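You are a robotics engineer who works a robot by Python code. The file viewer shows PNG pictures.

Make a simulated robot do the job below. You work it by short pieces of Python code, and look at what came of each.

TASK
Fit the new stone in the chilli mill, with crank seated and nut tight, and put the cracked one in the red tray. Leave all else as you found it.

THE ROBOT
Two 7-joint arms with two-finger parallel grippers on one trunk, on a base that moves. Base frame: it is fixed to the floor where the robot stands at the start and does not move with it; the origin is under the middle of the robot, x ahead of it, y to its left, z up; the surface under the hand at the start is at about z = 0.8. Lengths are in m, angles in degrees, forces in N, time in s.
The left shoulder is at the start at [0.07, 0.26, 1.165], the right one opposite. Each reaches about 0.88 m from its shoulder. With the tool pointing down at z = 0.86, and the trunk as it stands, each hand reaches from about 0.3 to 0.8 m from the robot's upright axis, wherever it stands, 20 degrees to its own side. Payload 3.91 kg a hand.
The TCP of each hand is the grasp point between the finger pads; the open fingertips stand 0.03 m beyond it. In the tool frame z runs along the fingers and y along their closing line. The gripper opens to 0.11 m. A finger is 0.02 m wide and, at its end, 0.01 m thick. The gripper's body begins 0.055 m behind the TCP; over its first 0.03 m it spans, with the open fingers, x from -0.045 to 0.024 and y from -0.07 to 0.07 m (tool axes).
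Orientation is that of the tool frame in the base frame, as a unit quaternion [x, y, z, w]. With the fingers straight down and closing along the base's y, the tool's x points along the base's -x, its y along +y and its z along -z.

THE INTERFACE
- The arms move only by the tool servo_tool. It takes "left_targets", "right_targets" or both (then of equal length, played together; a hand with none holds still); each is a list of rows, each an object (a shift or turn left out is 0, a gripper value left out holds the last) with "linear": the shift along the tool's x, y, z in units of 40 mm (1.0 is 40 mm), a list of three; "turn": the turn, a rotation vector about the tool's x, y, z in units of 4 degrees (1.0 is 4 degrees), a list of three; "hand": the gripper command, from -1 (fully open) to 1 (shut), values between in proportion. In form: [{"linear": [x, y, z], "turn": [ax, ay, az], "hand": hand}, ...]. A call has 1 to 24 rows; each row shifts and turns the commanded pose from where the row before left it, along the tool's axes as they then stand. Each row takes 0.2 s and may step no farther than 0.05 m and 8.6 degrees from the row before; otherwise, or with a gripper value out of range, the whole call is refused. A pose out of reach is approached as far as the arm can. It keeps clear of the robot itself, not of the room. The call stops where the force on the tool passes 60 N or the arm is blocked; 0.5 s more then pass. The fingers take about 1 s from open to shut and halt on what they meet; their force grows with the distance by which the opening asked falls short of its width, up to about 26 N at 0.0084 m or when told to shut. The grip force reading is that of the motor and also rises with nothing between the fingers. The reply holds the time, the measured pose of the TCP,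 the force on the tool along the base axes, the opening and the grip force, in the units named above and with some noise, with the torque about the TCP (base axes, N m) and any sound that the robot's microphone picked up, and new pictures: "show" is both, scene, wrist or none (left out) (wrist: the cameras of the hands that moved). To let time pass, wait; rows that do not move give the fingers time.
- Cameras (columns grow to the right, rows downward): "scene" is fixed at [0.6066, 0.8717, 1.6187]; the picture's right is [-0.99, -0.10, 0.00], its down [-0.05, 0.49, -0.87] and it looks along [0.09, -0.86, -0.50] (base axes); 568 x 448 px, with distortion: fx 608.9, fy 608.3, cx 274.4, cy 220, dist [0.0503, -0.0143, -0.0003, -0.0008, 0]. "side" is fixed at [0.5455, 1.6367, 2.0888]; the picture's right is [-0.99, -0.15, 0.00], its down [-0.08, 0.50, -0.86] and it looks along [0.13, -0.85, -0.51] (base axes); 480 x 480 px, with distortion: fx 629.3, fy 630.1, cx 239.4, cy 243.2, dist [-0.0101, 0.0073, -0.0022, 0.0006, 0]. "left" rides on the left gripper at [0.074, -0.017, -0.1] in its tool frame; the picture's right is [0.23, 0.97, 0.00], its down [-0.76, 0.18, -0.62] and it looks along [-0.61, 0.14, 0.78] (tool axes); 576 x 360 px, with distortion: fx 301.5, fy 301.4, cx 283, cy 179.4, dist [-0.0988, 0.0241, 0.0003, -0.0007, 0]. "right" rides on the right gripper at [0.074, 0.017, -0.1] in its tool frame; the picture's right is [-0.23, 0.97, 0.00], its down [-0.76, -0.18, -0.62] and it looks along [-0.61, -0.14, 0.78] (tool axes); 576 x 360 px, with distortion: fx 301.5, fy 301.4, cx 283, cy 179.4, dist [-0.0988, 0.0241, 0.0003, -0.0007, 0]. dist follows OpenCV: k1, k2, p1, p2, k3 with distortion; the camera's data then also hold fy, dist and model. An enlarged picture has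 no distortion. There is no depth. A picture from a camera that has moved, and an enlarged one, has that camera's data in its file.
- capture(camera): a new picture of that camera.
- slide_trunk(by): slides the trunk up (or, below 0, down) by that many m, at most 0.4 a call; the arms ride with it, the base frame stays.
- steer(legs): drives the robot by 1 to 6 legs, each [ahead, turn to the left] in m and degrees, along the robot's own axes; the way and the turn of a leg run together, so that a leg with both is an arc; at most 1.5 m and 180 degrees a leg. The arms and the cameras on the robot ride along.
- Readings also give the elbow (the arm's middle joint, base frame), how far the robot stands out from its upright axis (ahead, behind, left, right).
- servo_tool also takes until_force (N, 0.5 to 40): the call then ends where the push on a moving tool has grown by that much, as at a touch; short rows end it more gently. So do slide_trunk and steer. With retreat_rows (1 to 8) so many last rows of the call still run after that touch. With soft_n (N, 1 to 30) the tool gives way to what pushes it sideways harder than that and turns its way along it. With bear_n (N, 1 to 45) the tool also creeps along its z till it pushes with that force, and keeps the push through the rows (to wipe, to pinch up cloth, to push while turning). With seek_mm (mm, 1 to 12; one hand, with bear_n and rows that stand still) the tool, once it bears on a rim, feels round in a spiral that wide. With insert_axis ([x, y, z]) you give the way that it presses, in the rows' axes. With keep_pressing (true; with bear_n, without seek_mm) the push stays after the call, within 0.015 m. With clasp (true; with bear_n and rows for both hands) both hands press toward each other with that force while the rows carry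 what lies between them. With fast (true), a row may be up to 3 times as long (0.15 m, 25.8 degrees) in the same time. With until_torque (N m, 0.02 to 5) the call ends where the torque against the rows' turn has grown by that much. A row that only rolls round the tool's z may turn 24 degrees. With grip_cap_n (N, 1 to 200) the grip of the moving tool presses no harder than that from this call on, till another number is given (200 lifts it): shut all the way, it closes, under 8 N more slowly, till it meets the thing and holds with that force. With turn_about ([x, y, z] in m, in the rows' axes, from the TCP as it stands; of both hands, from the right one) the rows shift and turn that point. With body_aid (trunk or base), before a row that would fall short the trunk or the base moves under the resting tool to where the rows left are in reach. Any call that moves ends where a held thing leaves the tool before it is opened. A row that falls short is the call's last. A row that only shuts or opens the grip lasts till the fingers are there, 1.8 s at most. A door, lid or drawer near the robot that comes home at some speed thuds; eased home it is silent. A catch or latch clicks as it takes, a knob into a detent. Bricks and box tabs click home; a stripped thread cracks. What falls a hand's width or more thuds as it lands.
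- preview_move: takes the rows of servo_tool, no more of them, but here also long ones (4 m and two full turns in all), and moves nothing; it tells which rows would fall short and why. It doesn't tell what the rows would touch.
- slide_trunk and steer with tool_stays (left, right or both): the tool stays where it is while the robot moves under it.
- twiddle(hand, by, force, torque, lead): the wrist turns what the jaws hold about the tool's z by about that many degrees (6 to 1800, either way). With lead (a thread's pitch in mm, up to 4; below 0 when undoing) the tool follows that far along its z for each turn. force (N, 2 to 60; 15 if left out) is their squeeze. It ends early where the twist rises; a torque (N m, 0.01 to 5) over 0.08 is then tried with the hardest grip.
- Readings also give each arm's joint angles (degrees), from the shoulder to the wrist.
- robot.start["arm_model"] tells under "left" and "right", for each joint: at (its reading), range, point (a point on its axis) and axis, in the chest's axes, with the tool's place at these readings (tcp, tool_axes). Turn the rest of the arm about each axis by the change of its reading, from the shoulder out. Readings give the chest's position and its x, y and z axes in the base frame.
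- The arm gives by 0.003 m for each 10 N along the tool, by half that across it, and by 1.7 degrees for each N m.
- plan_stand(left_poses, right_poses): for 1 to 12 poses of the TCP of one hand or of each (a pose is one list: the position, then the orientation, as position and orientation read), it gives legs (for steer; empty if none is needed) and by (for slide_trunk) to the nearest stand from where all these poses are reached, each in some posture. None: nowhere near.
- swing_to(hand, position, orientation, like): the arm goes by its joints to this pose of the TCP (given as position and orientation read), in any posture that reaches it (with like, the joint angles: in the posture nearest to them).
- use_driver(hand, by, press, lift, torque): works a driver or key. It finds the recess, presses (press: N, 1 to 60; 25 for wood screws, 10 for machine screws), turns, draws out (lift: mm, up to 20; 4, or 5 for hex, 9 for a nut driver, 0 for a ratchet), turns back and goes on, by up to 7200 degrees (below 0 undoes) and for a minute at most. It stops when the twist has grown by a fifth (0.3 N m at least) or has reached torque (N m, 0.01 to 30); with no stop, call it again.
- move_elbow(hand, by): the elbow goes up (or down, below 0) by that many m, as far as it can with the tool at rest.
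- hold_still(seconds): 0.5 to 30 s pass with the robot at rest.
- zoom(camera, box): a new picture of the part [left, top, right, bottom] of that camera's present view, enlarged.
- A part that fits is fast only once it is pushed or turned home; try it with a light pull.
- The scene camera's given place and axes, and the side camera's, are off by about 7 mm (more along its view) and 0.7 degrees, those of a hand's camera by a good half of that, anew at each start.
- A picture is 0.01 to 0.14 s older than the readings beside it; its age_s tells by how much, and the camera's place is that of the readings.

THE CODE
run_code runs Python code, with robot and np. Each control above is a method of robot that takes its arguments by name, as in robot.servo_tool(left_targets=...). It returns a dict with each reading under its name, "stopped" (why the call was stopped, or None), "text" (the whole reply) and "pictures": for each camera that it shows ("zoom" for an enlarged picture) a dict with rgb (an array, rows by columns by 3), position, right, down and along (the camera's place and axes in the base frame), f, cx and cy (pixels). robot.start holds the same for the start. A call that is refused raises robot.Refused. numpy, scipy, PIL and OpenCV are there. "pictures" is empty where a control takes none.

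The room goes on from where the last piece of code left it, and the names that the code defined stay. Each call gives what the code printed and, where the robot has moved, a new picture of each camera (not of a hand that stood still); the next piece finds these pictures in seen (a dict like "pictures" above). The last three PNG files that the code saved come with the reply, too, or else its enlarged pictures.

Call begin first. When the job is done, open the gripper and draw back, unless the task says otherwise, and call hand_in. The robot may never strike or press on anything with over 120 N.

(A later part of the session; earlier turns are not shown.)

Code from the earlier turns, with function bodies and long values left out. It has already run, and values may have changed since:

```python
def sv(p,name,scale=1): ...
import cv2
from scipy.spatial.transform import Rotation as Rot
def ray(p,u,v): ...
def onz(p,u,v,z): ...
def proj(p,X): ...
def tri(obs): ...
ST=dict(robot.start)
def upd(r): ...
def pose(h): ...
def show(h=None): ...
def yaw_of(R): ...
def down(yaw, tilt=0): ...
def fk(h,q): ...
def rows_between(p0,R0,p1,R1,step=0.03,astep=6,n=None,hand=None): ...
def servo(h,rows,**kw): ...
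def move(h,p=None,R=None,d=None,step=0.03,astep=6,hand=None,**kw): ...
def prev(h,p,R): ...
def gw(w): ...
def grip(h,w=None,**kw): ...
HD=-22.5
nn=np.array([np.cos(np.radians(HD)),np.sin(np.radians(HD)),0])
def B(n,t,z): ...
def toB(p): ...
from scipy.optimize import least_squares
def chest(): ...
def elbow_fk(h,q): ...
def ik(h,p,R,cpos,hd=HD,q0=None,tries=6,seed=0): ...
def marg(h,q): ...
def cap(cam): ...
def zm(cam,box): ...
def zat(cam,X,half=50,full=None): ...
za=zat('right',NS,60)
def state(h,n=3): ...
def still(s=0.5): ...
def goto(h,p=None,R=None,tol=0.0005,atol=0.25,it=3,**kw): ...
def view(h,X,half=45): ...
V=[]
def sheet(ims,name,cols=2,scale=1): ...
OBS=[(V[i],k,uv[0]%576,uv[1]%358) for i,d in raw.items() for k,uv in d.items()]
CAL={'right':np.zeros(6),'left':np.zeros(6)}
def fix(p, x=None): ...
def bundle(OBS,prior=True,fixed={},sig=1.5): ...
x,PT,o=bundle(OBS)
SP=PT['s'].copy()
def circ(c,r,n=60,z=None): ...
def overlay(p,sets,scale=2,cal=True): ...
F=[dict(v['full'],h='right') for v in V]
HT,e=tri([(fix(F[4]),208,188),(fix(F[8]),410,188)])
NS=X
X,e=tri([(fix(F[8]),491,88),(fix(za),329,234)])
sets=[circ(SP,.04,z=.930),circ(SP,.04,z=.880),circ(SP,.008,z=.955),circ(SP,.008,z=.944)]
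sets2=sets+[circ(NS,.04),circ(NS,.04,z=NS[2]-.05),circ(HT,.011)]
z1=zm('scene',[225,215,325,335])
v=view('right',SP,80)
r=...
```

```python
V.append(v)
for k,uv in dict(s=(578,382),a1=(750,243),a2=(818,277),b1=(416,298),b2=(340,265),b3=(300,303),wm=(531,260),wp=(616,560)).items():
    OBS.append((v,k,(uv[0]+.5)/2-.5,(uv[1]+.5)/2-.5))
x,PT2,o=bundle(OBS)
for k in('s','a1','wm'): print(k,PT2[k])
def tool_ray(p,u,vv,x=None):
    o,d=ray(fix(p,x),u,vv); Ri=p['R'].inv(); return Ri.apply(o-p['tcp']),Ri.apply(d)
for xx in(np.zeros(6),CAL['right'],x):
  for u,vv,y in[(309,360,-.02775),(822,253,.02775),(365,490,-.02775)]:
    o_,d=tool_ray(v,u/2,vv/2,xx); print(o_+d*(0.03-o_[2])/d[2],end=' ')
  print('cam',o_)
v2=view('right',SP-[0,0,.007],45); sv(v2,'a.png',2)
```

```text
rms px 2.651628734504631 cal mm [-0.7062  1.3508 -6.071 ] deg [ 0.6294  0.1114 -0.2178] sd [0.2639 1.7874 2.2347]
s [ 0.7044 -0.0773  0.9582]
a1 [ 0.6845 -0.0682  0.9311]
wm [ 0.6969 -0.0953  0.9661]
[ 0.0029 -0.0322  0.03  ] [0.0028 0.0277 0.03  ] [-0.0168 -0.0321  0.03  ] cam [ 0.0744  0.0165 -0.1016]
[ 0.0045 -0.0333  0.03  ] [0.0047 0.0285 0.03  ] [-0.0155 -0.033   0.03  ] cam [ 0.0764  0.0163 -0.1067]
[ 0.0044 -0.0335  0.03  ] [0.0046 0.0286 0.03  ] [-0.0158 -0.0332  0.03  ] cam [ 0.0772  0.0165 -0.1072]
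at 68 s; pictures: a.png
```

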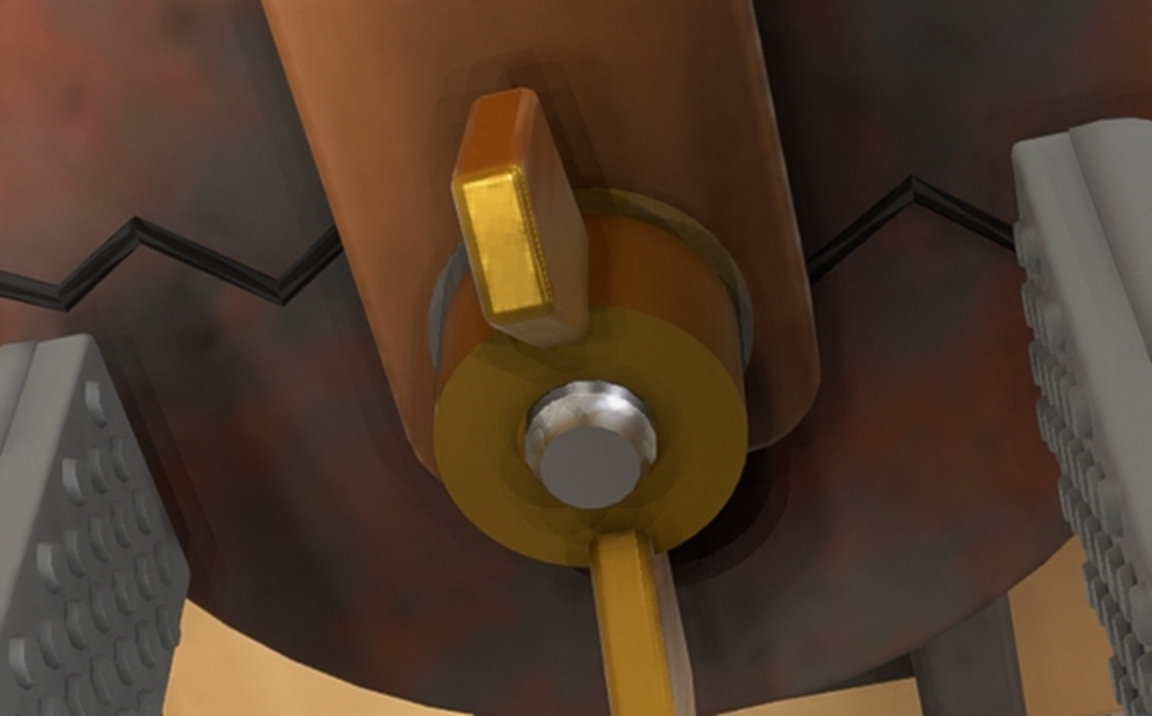

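```python
def bundle2(OBS,zfix,sig=2.5,x0=None):
    keys=sorted({o[1] for o in OBS})
    X0=[tri([(p,u,v) for p,k,u,v in OBS if k==kk])[0] for kk in keys]
    def f(x):
        r=[];pts={k:x[6+3*i:9+3*i] for i,k in enumerate(keys)}
        for p,k,u,v in OBS: r+=list((proj(fix(p,x[:6]),pts[k])[0]-[u,v])/sig)
        return np.r_[r,[(pts[k][2]-z)/0.0001 for k,z in zfix.items()],x[:3]/0.003,x[3:6]/np.radians(0.4)]
    o=least_squares(f,np.r_[np.zeros(6),np.ravel(X0)],x_scale=0.001)
    print('rms px',np.sqrt(np.mean(o.fun[:2*len(OBS)]**2))*sig,'cal mm',o.x[:3]*1000,'deg',np.degrees(o.x[3:6]))
    return o.x[:6],{k:o.x[6+3*i:9+3*i] for i,k in enumerate(keys)},o
x,PT,o=bundle2(OBS,{k:0.9232 for k in('a1','a2','b1','b2')}); CAL['right']=x
for k in('s','a1','wm','wp'): print(k,PT[k])
for u,vv,y in[(309,360,-.02775),(822,253,.02775),(365,490,-.02775)]:
    o_,d=tool_ray(v,u/2,vv/2); print(o_+d*(0.03-o_[2])/d[2],end=' ')
print(o_)
SP=PT['s'].copy(); SPB=toB(SP); ZS=0.9227
X=onz(fix(v2),591/2,468/2,SP[2]); print('spindle now',X,'tool',v2['R'].inv().apply(X-v2['tcp']))
goto('right',[SP[0],SP[1],0.969],down(HD+90),it=3); show('right')
r=grip('right',0.026); show('right')
v3=view('right',SP,45); sv(v3,'a.png',2)
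```

```text
rms px 2.680178304249333 cal mm [-0.5822 -3.6499  0.0966] deg [ 0.6204  0.0758 -0.2098]
s [ 0.7044 -0.0773  0.9502]
a1 [ 0.6845 -0.0682  0.9232]
wm [ 0.6969 -0.0953  0.9581]
wp [ 0.7117 -0.0597  0.9587]
[ 0.0087 -0.0306  0.03  ] [0.0088 0.028  0.03  ] [-0.0103 -0.0303  0.03  ] [ 0.0772  0.0166 -0.0993]
spindle now [ 0.7049 -0.0759  0.9502] tool [-0.0013  0.0009  0.0182]
off by [-0.0028 -0.0001  0.0018] 0.23991922730105272 ["right joints allow a turn about the tool's z of: [80.0, -290.0]", 'trunk travel left (down, up): [-0.905, 0.035]']
right p [ 0.7016 -0.0774  0.9709] zax [ 0.0044  0.0006 -1.    ] yaw 67.7 F [0.6, 0.9, 0.1] M [-0.05, 0.04, 0.02] w 0.056 gf 0.1 q [83.1, -10.3, -115.7, 81.3, -64.7, -3.4, 102.4]
t 71.2 stopped None
right p [ 0.7018 -0.0772  0.9707] zax [ 0.0044  0.0006 -1.    ] yaw 67.7 F [0.0, 0.9, 0.1] M [0.04, -0.01, 0.01] w 0.026 gf 0.0 q [83.0, -10.3, -115.7, 81.2, -64.7, -3.3, 102.4]
t 72.2 stopped None
at 72 s; pictures: scene, right, side, a.png
```

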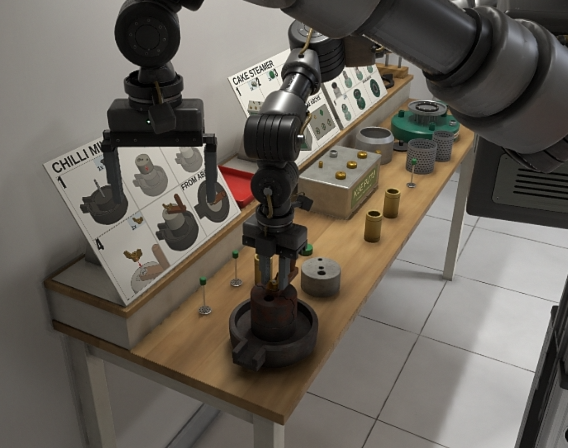

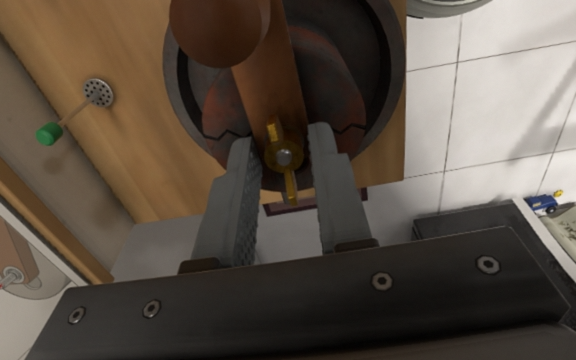

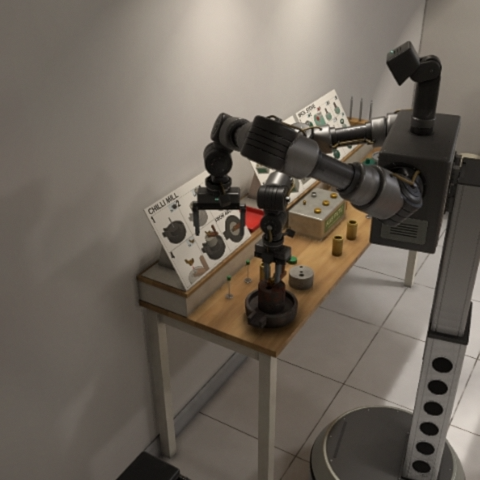

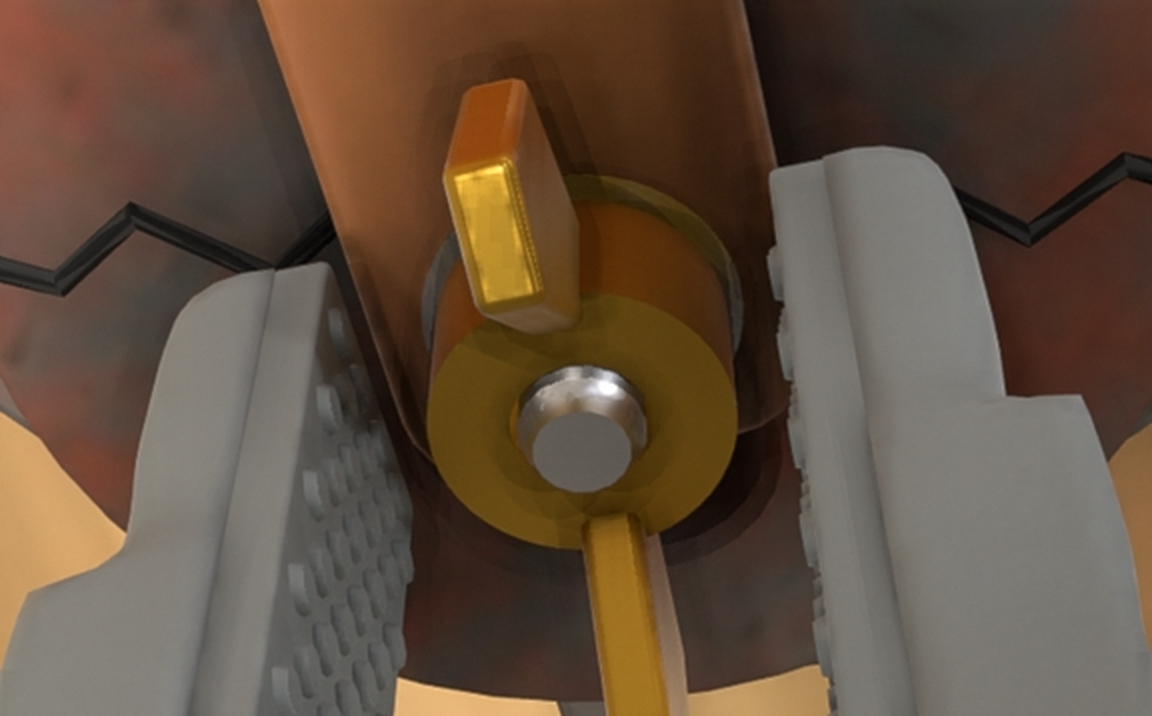

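```python
X=onz(fix(v3),581/2,452/2,SP[2]); print('spindle now',X,'tool',v3['R'].inv().apply(X-v3['tcp']), v3['cx'],v3['cy'],v2['cx'],v2['cy'],v3['f'])
BOX=[212,112,356,202]
def gz(h='right',box=BOX):
    z=zm(h,box); z['h']=h; z['tcp'],z['R']=pose(h); return z
def gray(p): return cv2.cvtColor(p['rgb'],cv2.COLOR_RGB2GRAY).astype(np.float32)
def tmatch(T,img):
    m=cv2.matchTemplate(img,T,cv2.TM_CCOEFF_NORMED); _,s,_,(x,y)=cv2.minMaxLoc(m)
    def sub(a,b,c): return 0.5*(a-c)/(a-2*b+c)
    dx=sub(m[y,x-1],m[y,x],m[y,x+1]) if 0<x<m.shape[1]-1 else 0; dy=sub(m[y-1,x],m[y,x],m[y+1,x]) if 0<y<m.shape[0]-1 else 0
    return x+dx,y+dy,s
grip('right',0.04)
g0=gz(); T=gray(g0)[150:290,215:375]
last=pose('right')[0]
for lin in [(0,0,0),(0,1,0),(0,1,0),(0,-1,0),(0,-1,0),(1,0,0),(1,0,0),(-1,0,0),(-1,0,0),(0,0,-3),(0,0,3),(0,0,0)]:
    servo('right',[{'linear':(np.array(lin)/40).tolist()}]); still()
    g=gz(); x,y,s=tmatch(T,gray(g)); p,R=pose('right')
    print(lin,'img mm %.2f %.2f'%((x-215)*0.14/g['f']*1000,(y-150)*0.14/g['f']*1000),'read',(R.inv().apply(p-last)*1000).round(2),R.apply([0,0,1])[:2],ST['chest position'])
```

```text
spindle now [ 0.7048 -0.077   0.9502] tool [-0.0013 -0.0026  0.0206] 287.6 300.5 283.7 312.4 1187.4
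(0, 0, 0) img mm -0.06 -0.02 read [-0.09  0.04  0.  ] [0.0044 0.0006] [0.2564, -0.0284, 1.3954]
(0, 1, 0) img mm -0.61 -0.16 read [-0.01 -1.08 -0.3 ] [0.0033 0.0022] [0.2564, -0.0284, 1.3954]
(0, 1, 0) img mm -1.49 0.40 read [-0.04 -0.09  0.6 ] [0.0033 0.0022] [0.2564, -0.0284, 1.3954]
(0, -1, 0) img mm -1.11 0.21 read [-0.35 -0.61  0.8 ] [0.0022 0.0039] [0.2564, -0.0284, 1.3954]
(0, -1, 0) img mm 0.26 0.17 read [ 0.68 -1.25  2.4 ] [0.0033 0.0022] [0.2564, -0.0284, 1.3954]
(1, 0, 0) img mm 0.32 0.19 read [ 0.74 -1.38  2.4 ] [0.0033 0.0022] [0.2564, -0.0284, 1.3954]
(1, 0, 0) img mm 0.28 1.19 read [ 2.03 -1.37  0.6 ] [0.0033 0.0022] [0.2564, -0.0283, 1.3954]
(-1, 0, 0) img mm 0.67 1.04 read [ 1.75 -1.8   0.8 ] [0.0017 0.0011] [0.2564, -0.0284, 1.3954]
(-1, 0, 0) img mm 0.27 -0.44 read [-0.94 -1.23  1.01] [0.0044 0.0006] [0.2564, -0.0284, 1.3954]
(0, 0, -3) img mm 0.33 -2.11 read [-0.21 -2.08 -1.99] [0.005  0.0033] [0.2564, -0.0284, 1.3954]
(0, 0, 3) img mm 0.90 -0.29 read [-0.14 -2.97  0.31] [0.005  0.0033] [0.2564, -0.0284, 1.3954]
(0, 0, 0) img mm 0.94 -0.33 read [-0.14 -2.97  0.31] [0.005  0.0033] [0.2564, -0.0284, 1.3954]
at 84 s; pictures: scene, right, side, 148_zoom.png, 151_zoom.png, 154_zoom.png
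```

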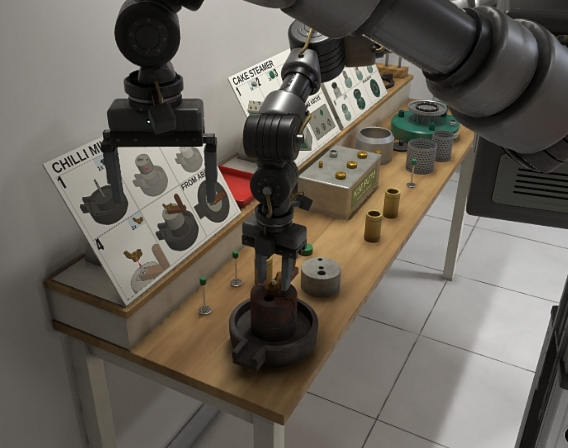

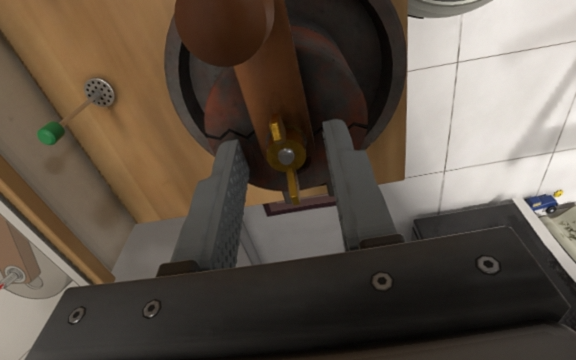

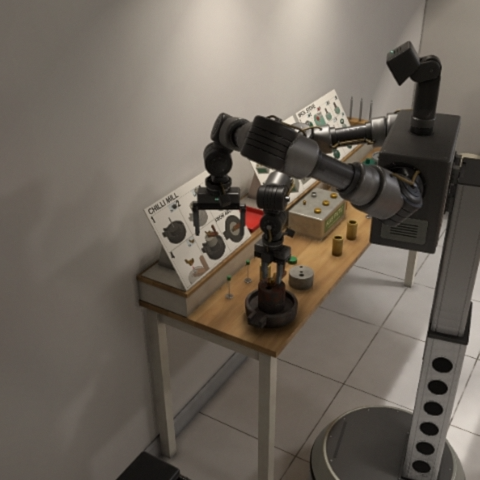

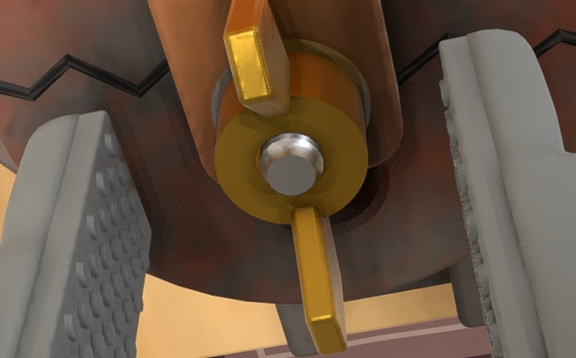

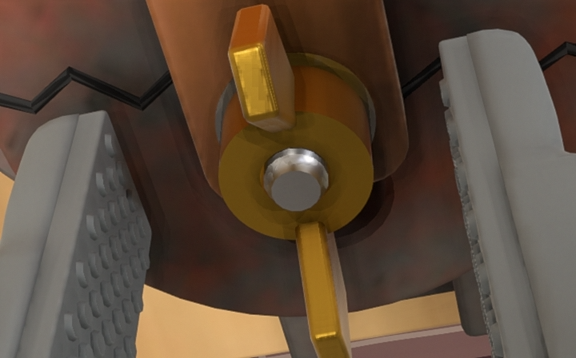

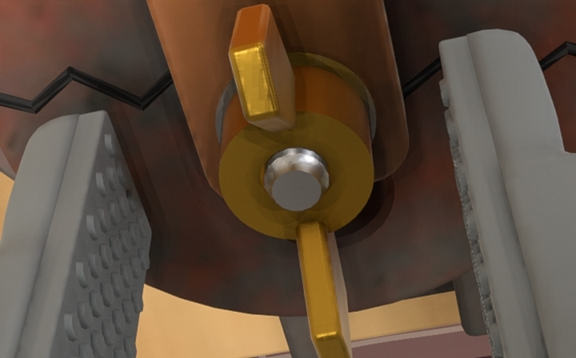

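```python
# refit with fingertip symmetry
def bundle3(OBS,zfix,tips,sig=2.5):
    keys=sorted({o[1] for o in OBS})
    X0=[tri([(p,u,v) for p,k,u,v in OBS if k==kk])[0] for kk in keys]
    def f(x):
        r=[];pts={k:x[6+3*i:9+3*i] for i,k in enumerate(keys)}
        for p,k,u,v in OBS: r+=list((proj(fix(p,x[:6]),pts[k])[0]-[u,v])/sig)
        for p,a,b,c_ in tips:
            Q=[]
            for u,vv in(a,b,c_):
                o_,d=tool_ray(p,u,vv,x[:6]); Q.append(o_+d*(0.03-o_[2])/d[2])
            r+=[(Q[0][1]+Q[1][1])/2/0.0002,(Q[0][0]+Q[2][0])/2/0.0004]
        return np.r_[r,[(pts[k][2]-z)/0.0001 for k,z in zfix.items()],x[:3]/0.003,x[3:6]/np.radians(0.4)]
    o=least_squares(f,np.r_[np.zeros(6),np.ravel(X0)],x_scale=0.001)
    print('rms px',np.sqrt(np.mean(o.fun[:2*len(OBS)]**2))*sig,'cal mm',o.x[:3]*1000,'deg',np.degrees(o.x[3:6]),o.fun[2*len(OBS):2*len(OBS)+2*len(tips)])
    return o.x[:6],{k:o.x[6+3*i:9+3*i] for i,k in enumerate(keys)},o
tips=[(v,(309/2,360/2),(822/2,253/2),(365/2,490/2)),(v3,(327/2,264/2),(771/2,171/2),(411/2,512/2))]
x,PT,o=bundle3(OBS,{k:0.9232 for k in('a1','a2','b1','b2')},tips); CAL['right']=x; SP=PT['s'].copy(); SPB=toB(SP); print(SP)
def intool(p,u,vv,zt):
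    o_,d=tool_ray(p,u,vv); return o_+d*(zt-o_[2])/d[2]
print('spindle in tool',intool(g,295,190,0.0205), pose('right')[0])
CMD={h:pose(h) for h in('left','right')}
Rn=Rot.from_rotvec(np.cross([0,0,-1],[0.0036,0.002,-1]))*down(HD+90.15); print(Rn.apply([0,0,1]))
CMD['right']=(np.array([0.7036,-0.0769,0.9703]),Rn)
def blend(h,k=0.15):
    p,R=CMD[h]; pm,Rm=pose(h)
    CMD[h]=(p+k*(pm-p),R*Rot.from_rotvec(k*(R.inv()*Rm).as_rotvec()))
def go(h,p=None,R=None,d=None,dt=None,step=0.03,astep=7,hand=None,k=0.15,n=None,quiet=False,**kw):
    p0,R0=CMD[h]; p1=p0.copy() if p is None else np.array(p,float)
    if d is not None: p1=p1+np.array(d,float)
    if dt is not None: p1=p1+R0.apply(dt)
    R1=R0 if R is None else R
    rows=rows_between(p0,R0,p1,R1,step,astep,n=n,hand=hand); short=False
    for i in range(0,len(rows),24):
        r=servo(h,rows[i:i+24],**kw)
        short|='out of reach' in r['text']
        if r['stopped']: break
    still()
    if r['stopped'] or short:
        if not quiet or short: print('STOP',r['stopped'],[l for l in r['text'].split('\n') if 'reach' in l])
        pm,Rm=pose(h)
        if short: CMD[h]=(pm,Rm)
        else:
            dd=p1-p0; L=np.linalg.norm(dd); rv=(R0.inv()*R1).as_rotvec(); A=np.linalg.norm(rv)
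            s=(pm-p0)@dd/L**2 if L>A*0.05 else (R0.inv()*Rm).as_rotvec()@rv/A**2
            CMD[h]=(p0+s*dd,R0*Rot.from_rotvec(rv*s))
    else:
        CMD[h]=(p1,R1)
        e=pose(h)[0]-p1
        if np.linalg.norm(e)>0.004: print('reading off by',e)
        if k: blend(h,k)
    return r
def ft(h,s=1.0):
    r=still(s); return np.array(r[h+'_ft_force']),np.array(r[h+'_moment'])
e=intool(g,295,190,0.0205)
go('right',CMD['right'][0]+Rn.apply([e[0],e[1],0])-[0,0,0.0015],down(HD+90)); show('right')
F0,M0=ft('right',2); print('tare',F0,M0)
grip('right',None,grip_cap_n=10); print(ft('right'),ST['right_grip_width'],ST['right_gripper_force'])
g=gz(); sv(g,'a.png',2)
```

```text
rms px 2.9454947713176303 cal mm [ 1.8449 -4.5878  0.3856] deg [ 0.464  -0.5018 -0.1912] [-1.3462 -1.1237 -6.1275  0.5318]
[ 0.7043 -0.0773  0.9496]
spindle in tool [0.0005 0.0022 0.0205] [ 0.7048 -0.0781  0.9703]
[ 0.0036  0.002  -1.    ]
right p [ 0.7017 -0.0773  0.9684] zax [ 0.0044  0.0006 -1.    ] yaw 67.7 F [0.3, 0.2, 0.6] M [0.01, 0.0, 0.01] w 0.0397 gf 0.0 q [82.8, -10.3, -115.5, 81.2, -64.9, -3.6, 102.5]
t 85.1 stopped None
tare [ 0.5 -0.6 -0.2] [-0.01 -0.01  0.  ]
(array([ 3.9, -0.7, -0.2]), array([-0.04, -0.12, -0.04])) 0.0184 10.1
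at 90 s; pictures: scene, right, side, a.png
```

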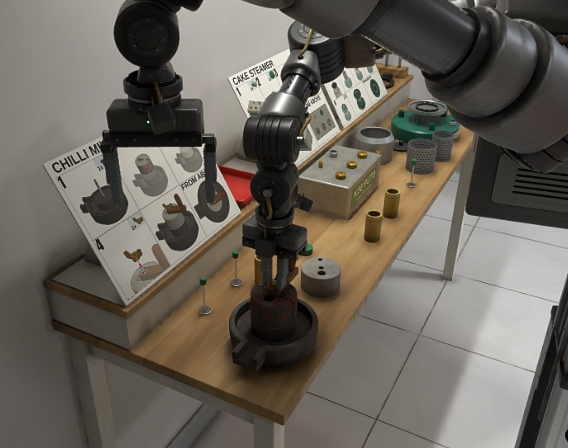

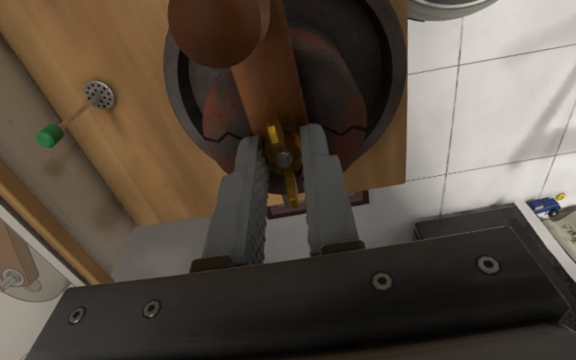

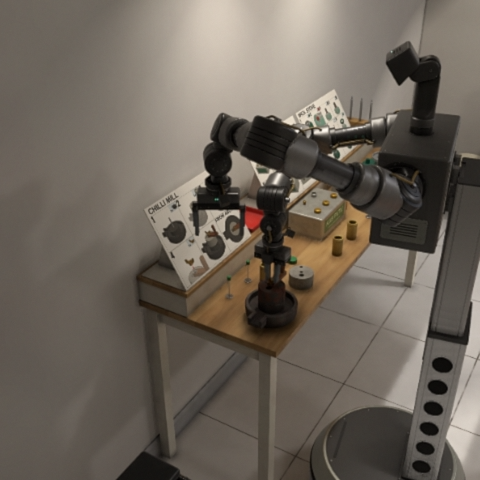

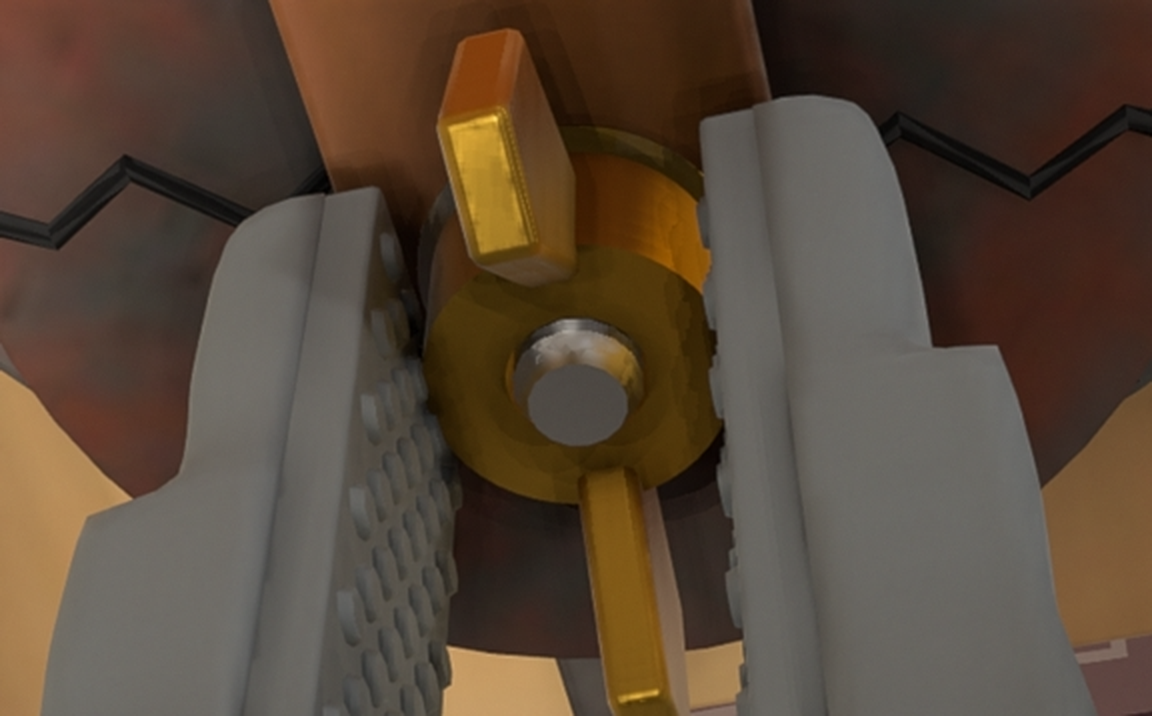

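```python
go('right',d=0.0005*nn,k=0)
grip('right',None,grip_cap_n=200); print(ft('right'),ST['right_grip_width'],ST['right_gripper_force'])
def roll(h,deg,dz=0,astep=12,**kw):
    # deg>0: anticlockwise from above; dz up
    p,R=CMD[h]
    return go(h,p+[0,0,dz],R*Rot.from_euler('z',-deg,degrees=True),astep=astep,k=0,**kw)
sc0=zm('scene',[225,215,325,385])
for i in range(6):
    r=roll('right',3,astep=1.5); print(i,ft('right',.5),'yaw',round(yaw_of(pose('right')[1])-HD,1),ST['right_grip_width'])
    if abs(ST['right_moment'][2])>0.8: break
g=gz(); sv(g,'a.png',2)
sc1=zm('scene',[225,215,325,385]); sheet([sc0,sc1],'b.png',scale=1.2)
```

```text
(array([ 4.1, -0.5,  1. ]), array([ 0.03, -0.06, -0.03])) 0.0179 26.1
0 (array([ 4. , -1.5,  1.6]), array([-0.02, -0.02, -0.07])) yaw 92.7 0.0178
1 (array([ 4.2, -1.7,  1.2]), array([-0.07, -0.12, -0.04])) yaw 95.5 0.0178
2 (array([ 4.1, -2.3,  0.8]), array([-0.02, -0.1 , -0.04])) yaw 98.4 0.0177
3 (array([ 4.4, -2.7,  1. ]), array([-0.02, -0.04, -0.02])) yaw 101.6 0.0174
4 (array([ 5.1, -2. ,  1.7]), array([-0.03, -0.07,  0.  ])) yaw 104.6 0.0173
5 (array([ 3.7, -0.5,  0.2]), array([-0.02, -0.08, -0.02])) yaw 107.7 0.0171
at 102 s; pictures: scene, right, side, a.png, b.png
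```

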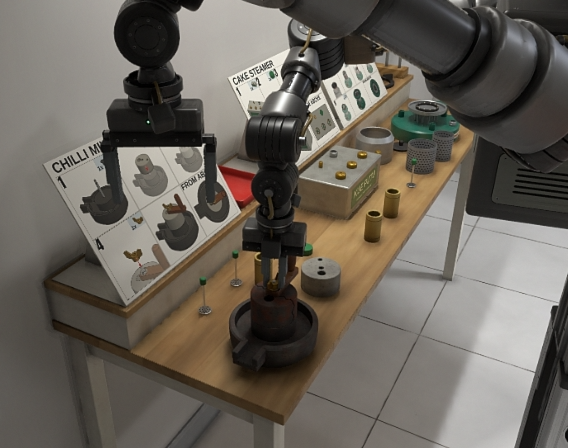

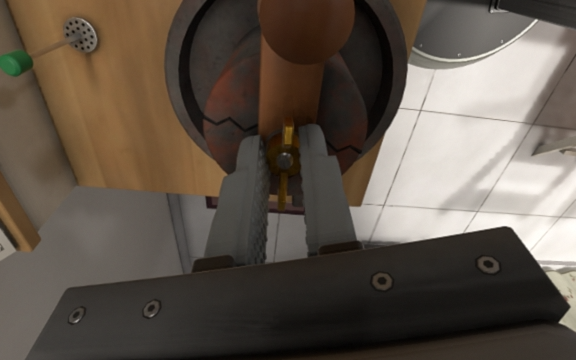

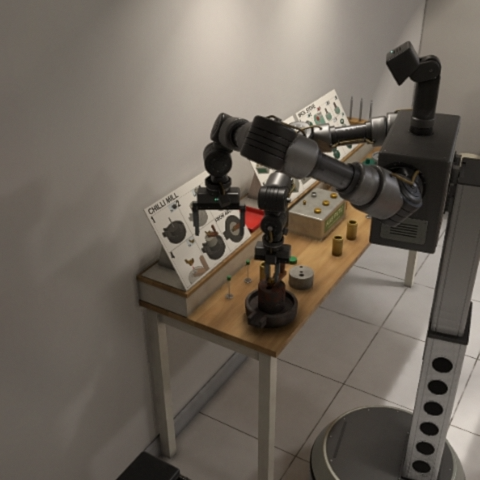

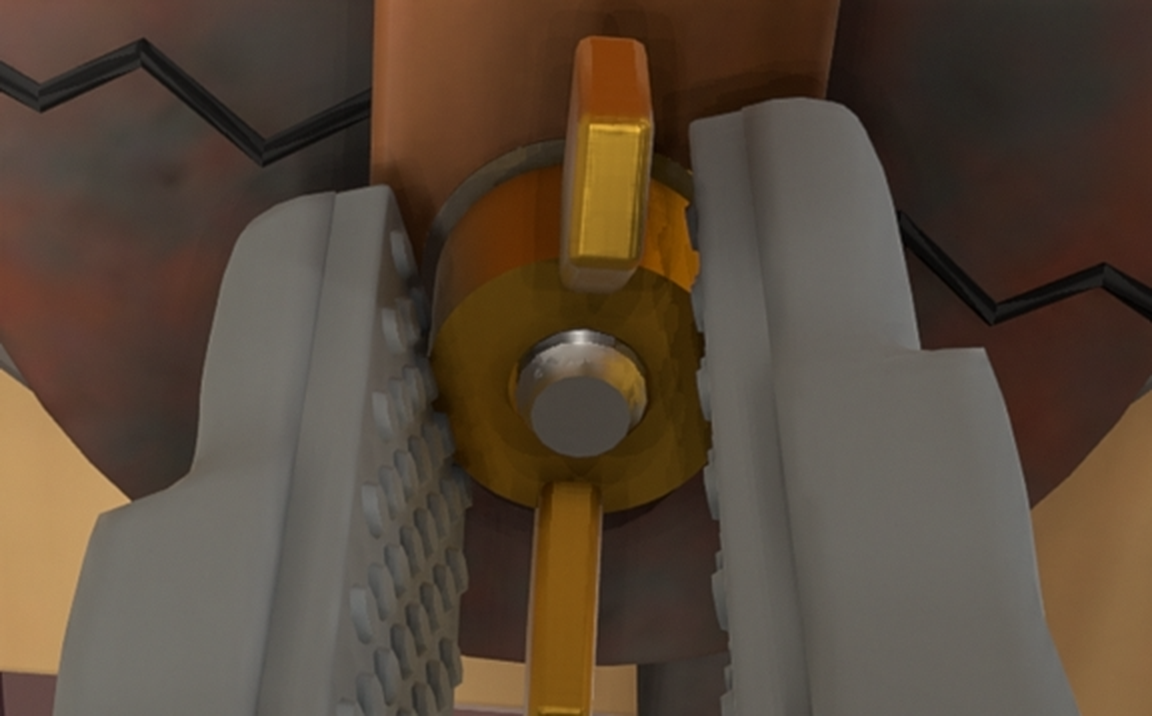

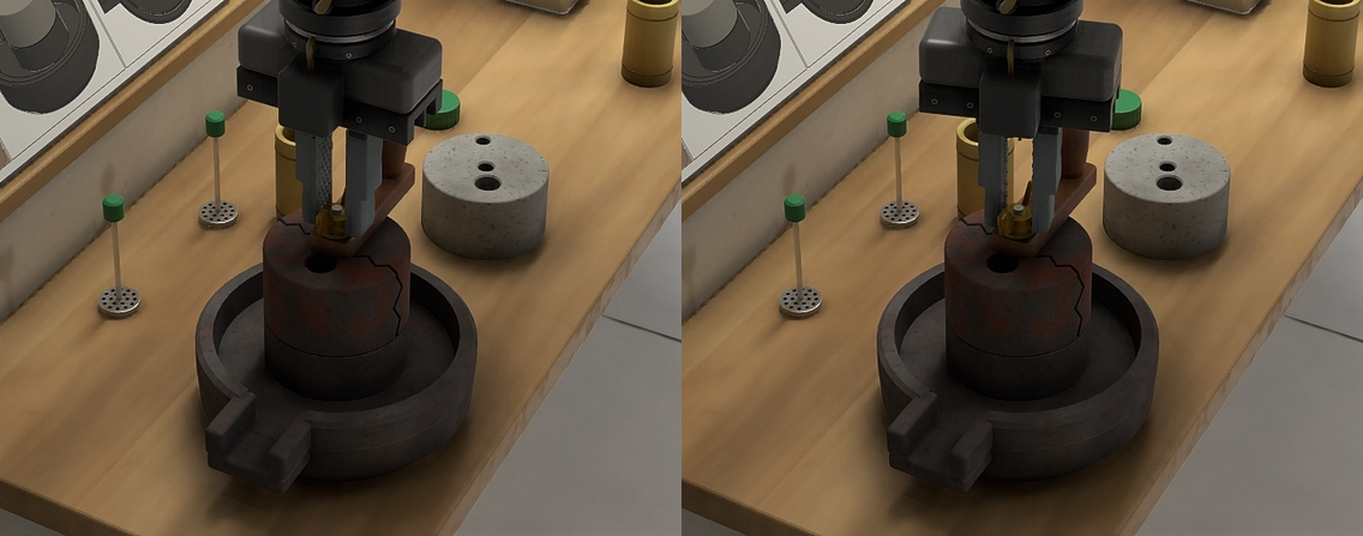

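```python
for i in range(10):
    r=roll('right',4,astep=2); print(i,ft('right',.5),'yaw',round(yaw_of(pose('right')[1])-HD,1),ST['right_grip_width'],[l for l in r['text'].split('\n') if 'sound' in l])
    if abs(ST['right_moment'][2])>0.6: break
g=gz(); sv(g,'a.png',2)
sc1=zm('scene',[225,215,325,385]); sheet([sc0,sc1],'b.png',scale=1.2)
```

```text
0 (array([ 5. , -1.3,  0.4]), array([-0.05, -0.1 , -0.08])) yaw 111.6 0.0167 []
1 (array([ 5.3, -2.9,  0.5]), array([-0.02, -0.2 , -0.17])) yaw 115.4 0.0168 []
2 (array([ 6.4, -1. ,  0.1]), array([-0.03, -0.05, -0.19])) yaw 119.3 0.0172 []
3 (array([ 5.1, -0.3,  1.3]), array([-0.02, -0.11, -0.26])) yaw 123.1 0.0174 []
4 (array([ 6.2, -1. ,  1.5]), array([-0.02, -0.13, -0.26])) yaw 127.3 0.0178 []
5 (array([5.9, 0.3, 0.1]), array([-0.01, -0.23, -0.28])) yaw 131.1 0.0178 []
6 (array([6.3, 0.8, 0.2]), array([ 0.07, -0.24, -0.22])) yaw 135.1 0.0178 []
7 (array([6.5, 1.3, 0.6]), array([ 0.01, -0.16, -0.18])) yaw 139.2 0.0178 []
8 (array([5.8, 1.8, 0.9]), array([ 0.05, -0.2 , -0.11])) yaw 143.4 0.0178 []
9 (array([3.5, 0.2, 0.5]), array([-0.02, -0.1 , -0.07])) yaw 147.7 0.0177 []
at 120 s; pictures: scene, right, side, a.png, b.png
```

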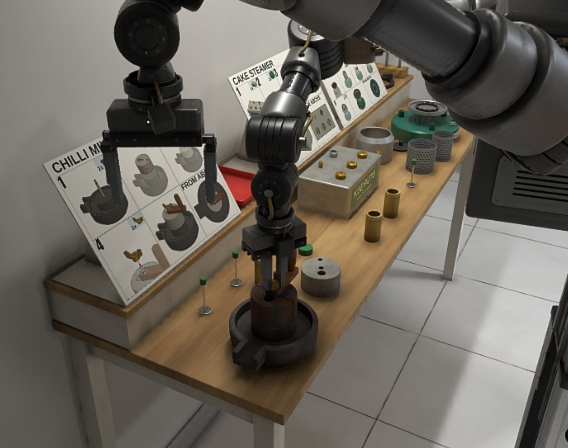

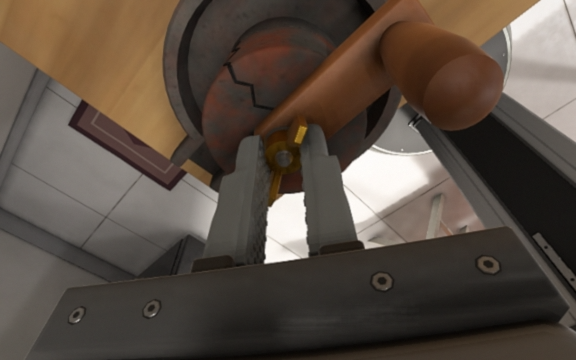

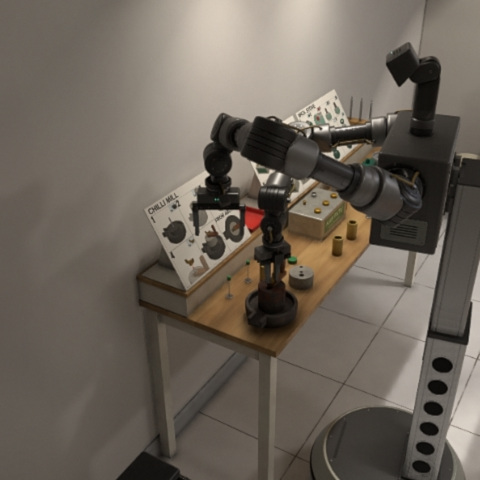

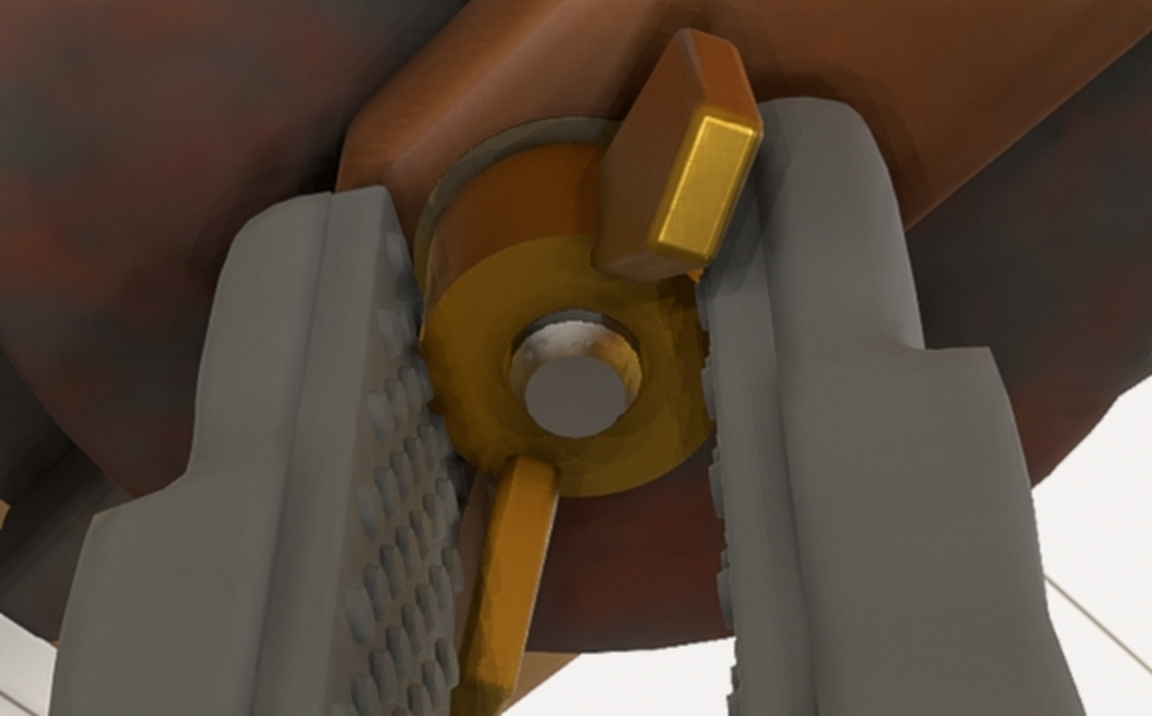

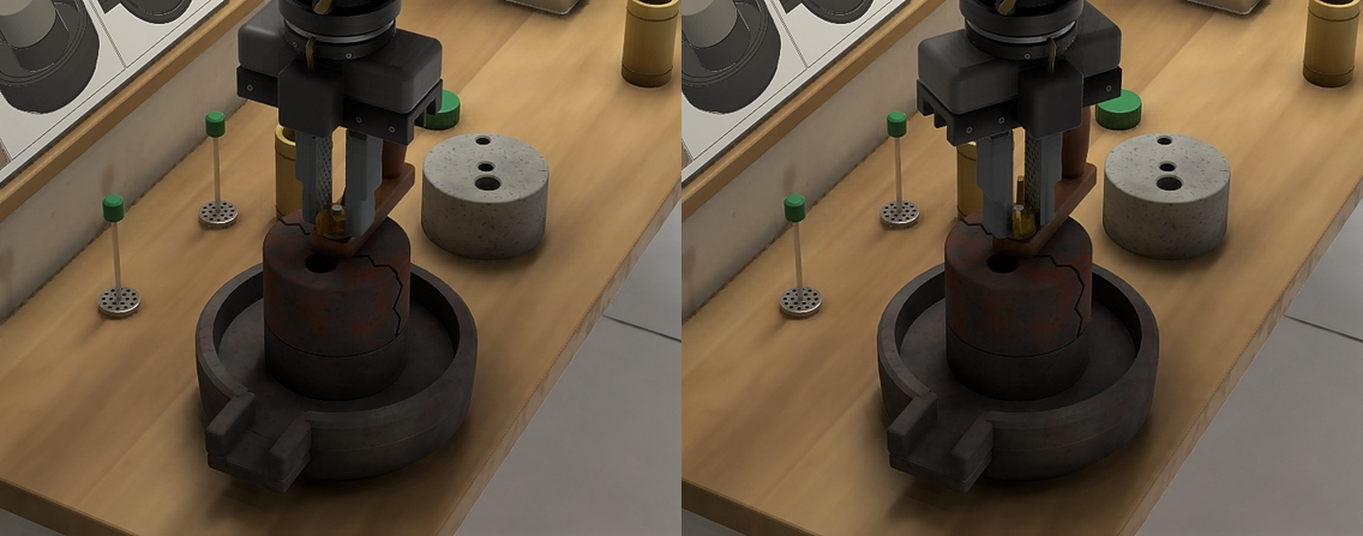

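```python
def yawc(h): return (yaw_of(CMD[h][1])-HD)%360
go('right',d=[0.0007,0,0],k=0)
def logroll(h,deg,dz,parts=2,**kw):
    out=[]
    for i in range(parts):
        r=roll(h,deg/parts,dz/parts,**kw)
        out.append((r[h+'_ft_force'],r[h+'_moment'][2],ST[h+'_ft_force'],ST[h+'_moment'][2],ST[h+'_grip_width']))
        snd=[l for l in r['text'].split('\n') if 'sound' in l or 'hear' in l]
        print('  yaw %.0f'%yawc(h),*out[-1],snd or '')
        if r['stopped']: break
    return r
logroll('right',304-yawc('right'),0.0006,parts=3)
G=[gz()]
def regrip(h,back,w=0.058):
    grip(h,w); roll(h,back,astep=20); 
regrip('right',110-304); G.append(gz()); print(ft('right'))
sheet(G,'a.png')
```

```text
yaw 200 [3.8, 2.7, -0.3] -0.01 [4.5, 2.4, -0.1] -0.04 0.0176 
  yaw 252 [4.5, 2.2, 0.5] -0.06 [4.0, 2.4, 0.7] -0.04 0.0176 
  yaw 304 [2.9, 2.5, 0.0] -0.05 [2.2, 2.6, 2.3] -0.01 0.0169 
STOP None ['right hand out of reach, approached as far as the arm can: row 5 (row 5: joint 2, 3, 7 at its end (1 is at the shoulder); short by 0.001 m and 11.0 degrees)']
(array([-0.4,  0.3,  0.6]), array([-0.02,  0.  ,  0.  ]))
at 130 s; pictures: scene, right, side, a.png
```

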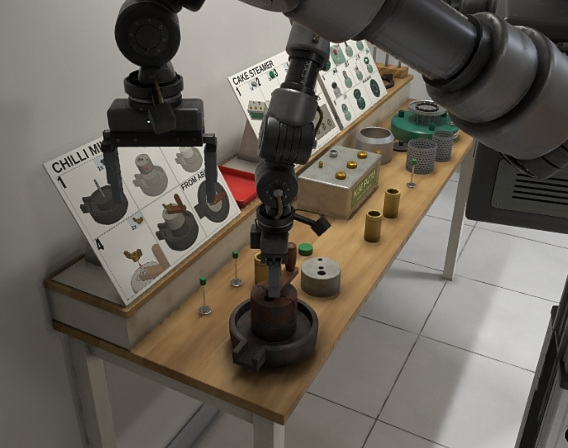

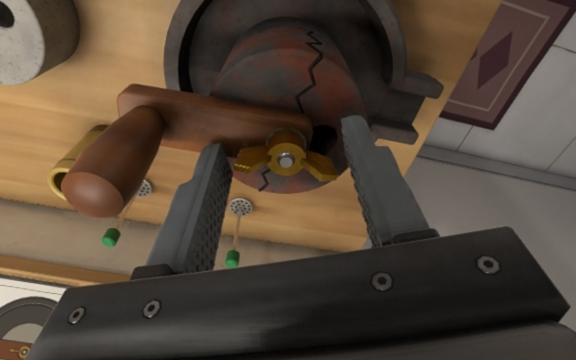

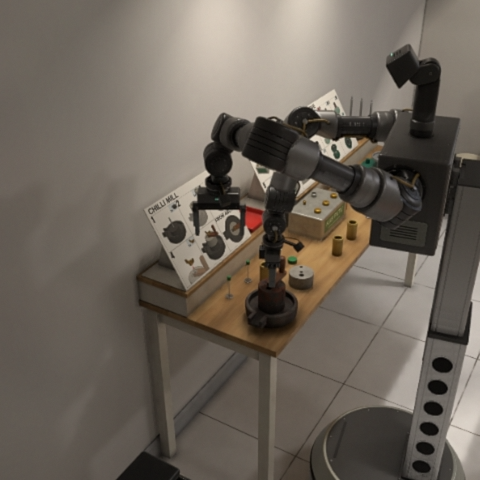

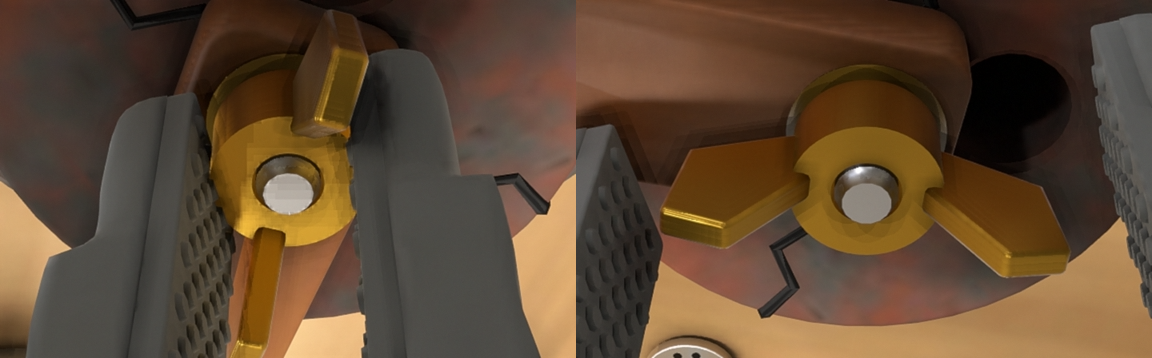

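```python
def roll(h,deg,dz=0,astep=12,**kw):
    p,R=CMD[h]; n=max(1,int(np.ceil(abs(deg)/astep)))
    assert n<=24
    if abs(dz)>0: assert abs(deg)/n<=8.5 or True
    rows=[{'linear':[0,0,-dz/n/0.04],'turn':[0,0,-deg/n/4]}]*n
    r=servo(h,rows,**kw); still()
    short='out of reach' in r['text']
    if r['stopped'] or short:
        print('STOP',r['stopped'],[l for l in r['text'].split('\n') if 'reach' in l])
        a=(yaw_of(pose(h)[1])-yaw_of(R)-deg/2+180)%360-180+deg/2
        CMD[h]=(p+R.apply([0,0,-dz*a/deg]),R*Rot.from_euler('z',-a,degrees=True))
    else: CMD[h]=(p+R.apply([0,0,-dz]),R*Rot.from_euler('z',-deg,degrees=True))
    return r
show('right'); y=yawc('right'); y=y+360 if y<90 else y; print(y,CMD['right'][0])
ps=[]
for tgt in(320,270,220,170,110):
    roll('right',tgt-y,astep=20); y=tgt; p,R=pose('right'); ps.append(np.r_[p,R.apply([0,0,1])[:2],(yaw_of(R)-HD-tgt+180)%360-180]); print(tgt,ps[-1],ST['right_joint angles'])
    G.append(gz())
print(np.mean(ps,0))
sheet(G[-5:],'a.png')
```

```text
right p [ 0.7017 -0.0771  0.969 ] zax [ 0.004  -0.0019 -1.    ] yaw 2.6 F [-0.4, 0.3, 0.6] M [-0.02, 0.0, 0.0] w 0.0579 gf 0.0 q [100.3, -23.1, -145.2, 87.7, -31.0, 11.3, -172.8]
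t 130.1 stopped None
385.1349045423718 [ 0.7015 -0.0766  0.9692]
320 [ 0.7007 -0.0781  0.9689  0.0034 -0.0021 -0.0168] [87.3, -11.7, -120.3, 83.9, -60.2, 0.2, -123.4]
270 [ 0.7016 -0.0772  0.9688 -0.0005 -0.0028  0.1661] [82.1, -9.5, -111.8, 81.5, -68.8, -4.7, -78.3]
220 [ 0.7015 -0.0773  0.9685  0.0049 -0.0053  0.105 ] [79.3, -8.5, -107.0, 80.6, -73.3, -8.1, -30.3]
170 [ 0.7015 -0.0778  0.9685 -0.0006 -0.0019  0.0896] [80.6, -8.8, -108.7, 81.1, -71.8, -6.6, 20.4]
110 [ 0.7011 -0.079   0.9689  0.0056 -0.0029  0.0696] [80.0, -8.4, -107.7, 81.6, -72.6, -7.8, 80.5]
[ 0.7013 -0.0779  0.9687  0.0026 -0.003   0.0827]
at 138 s; pictures: scene, right, side, a.png
```

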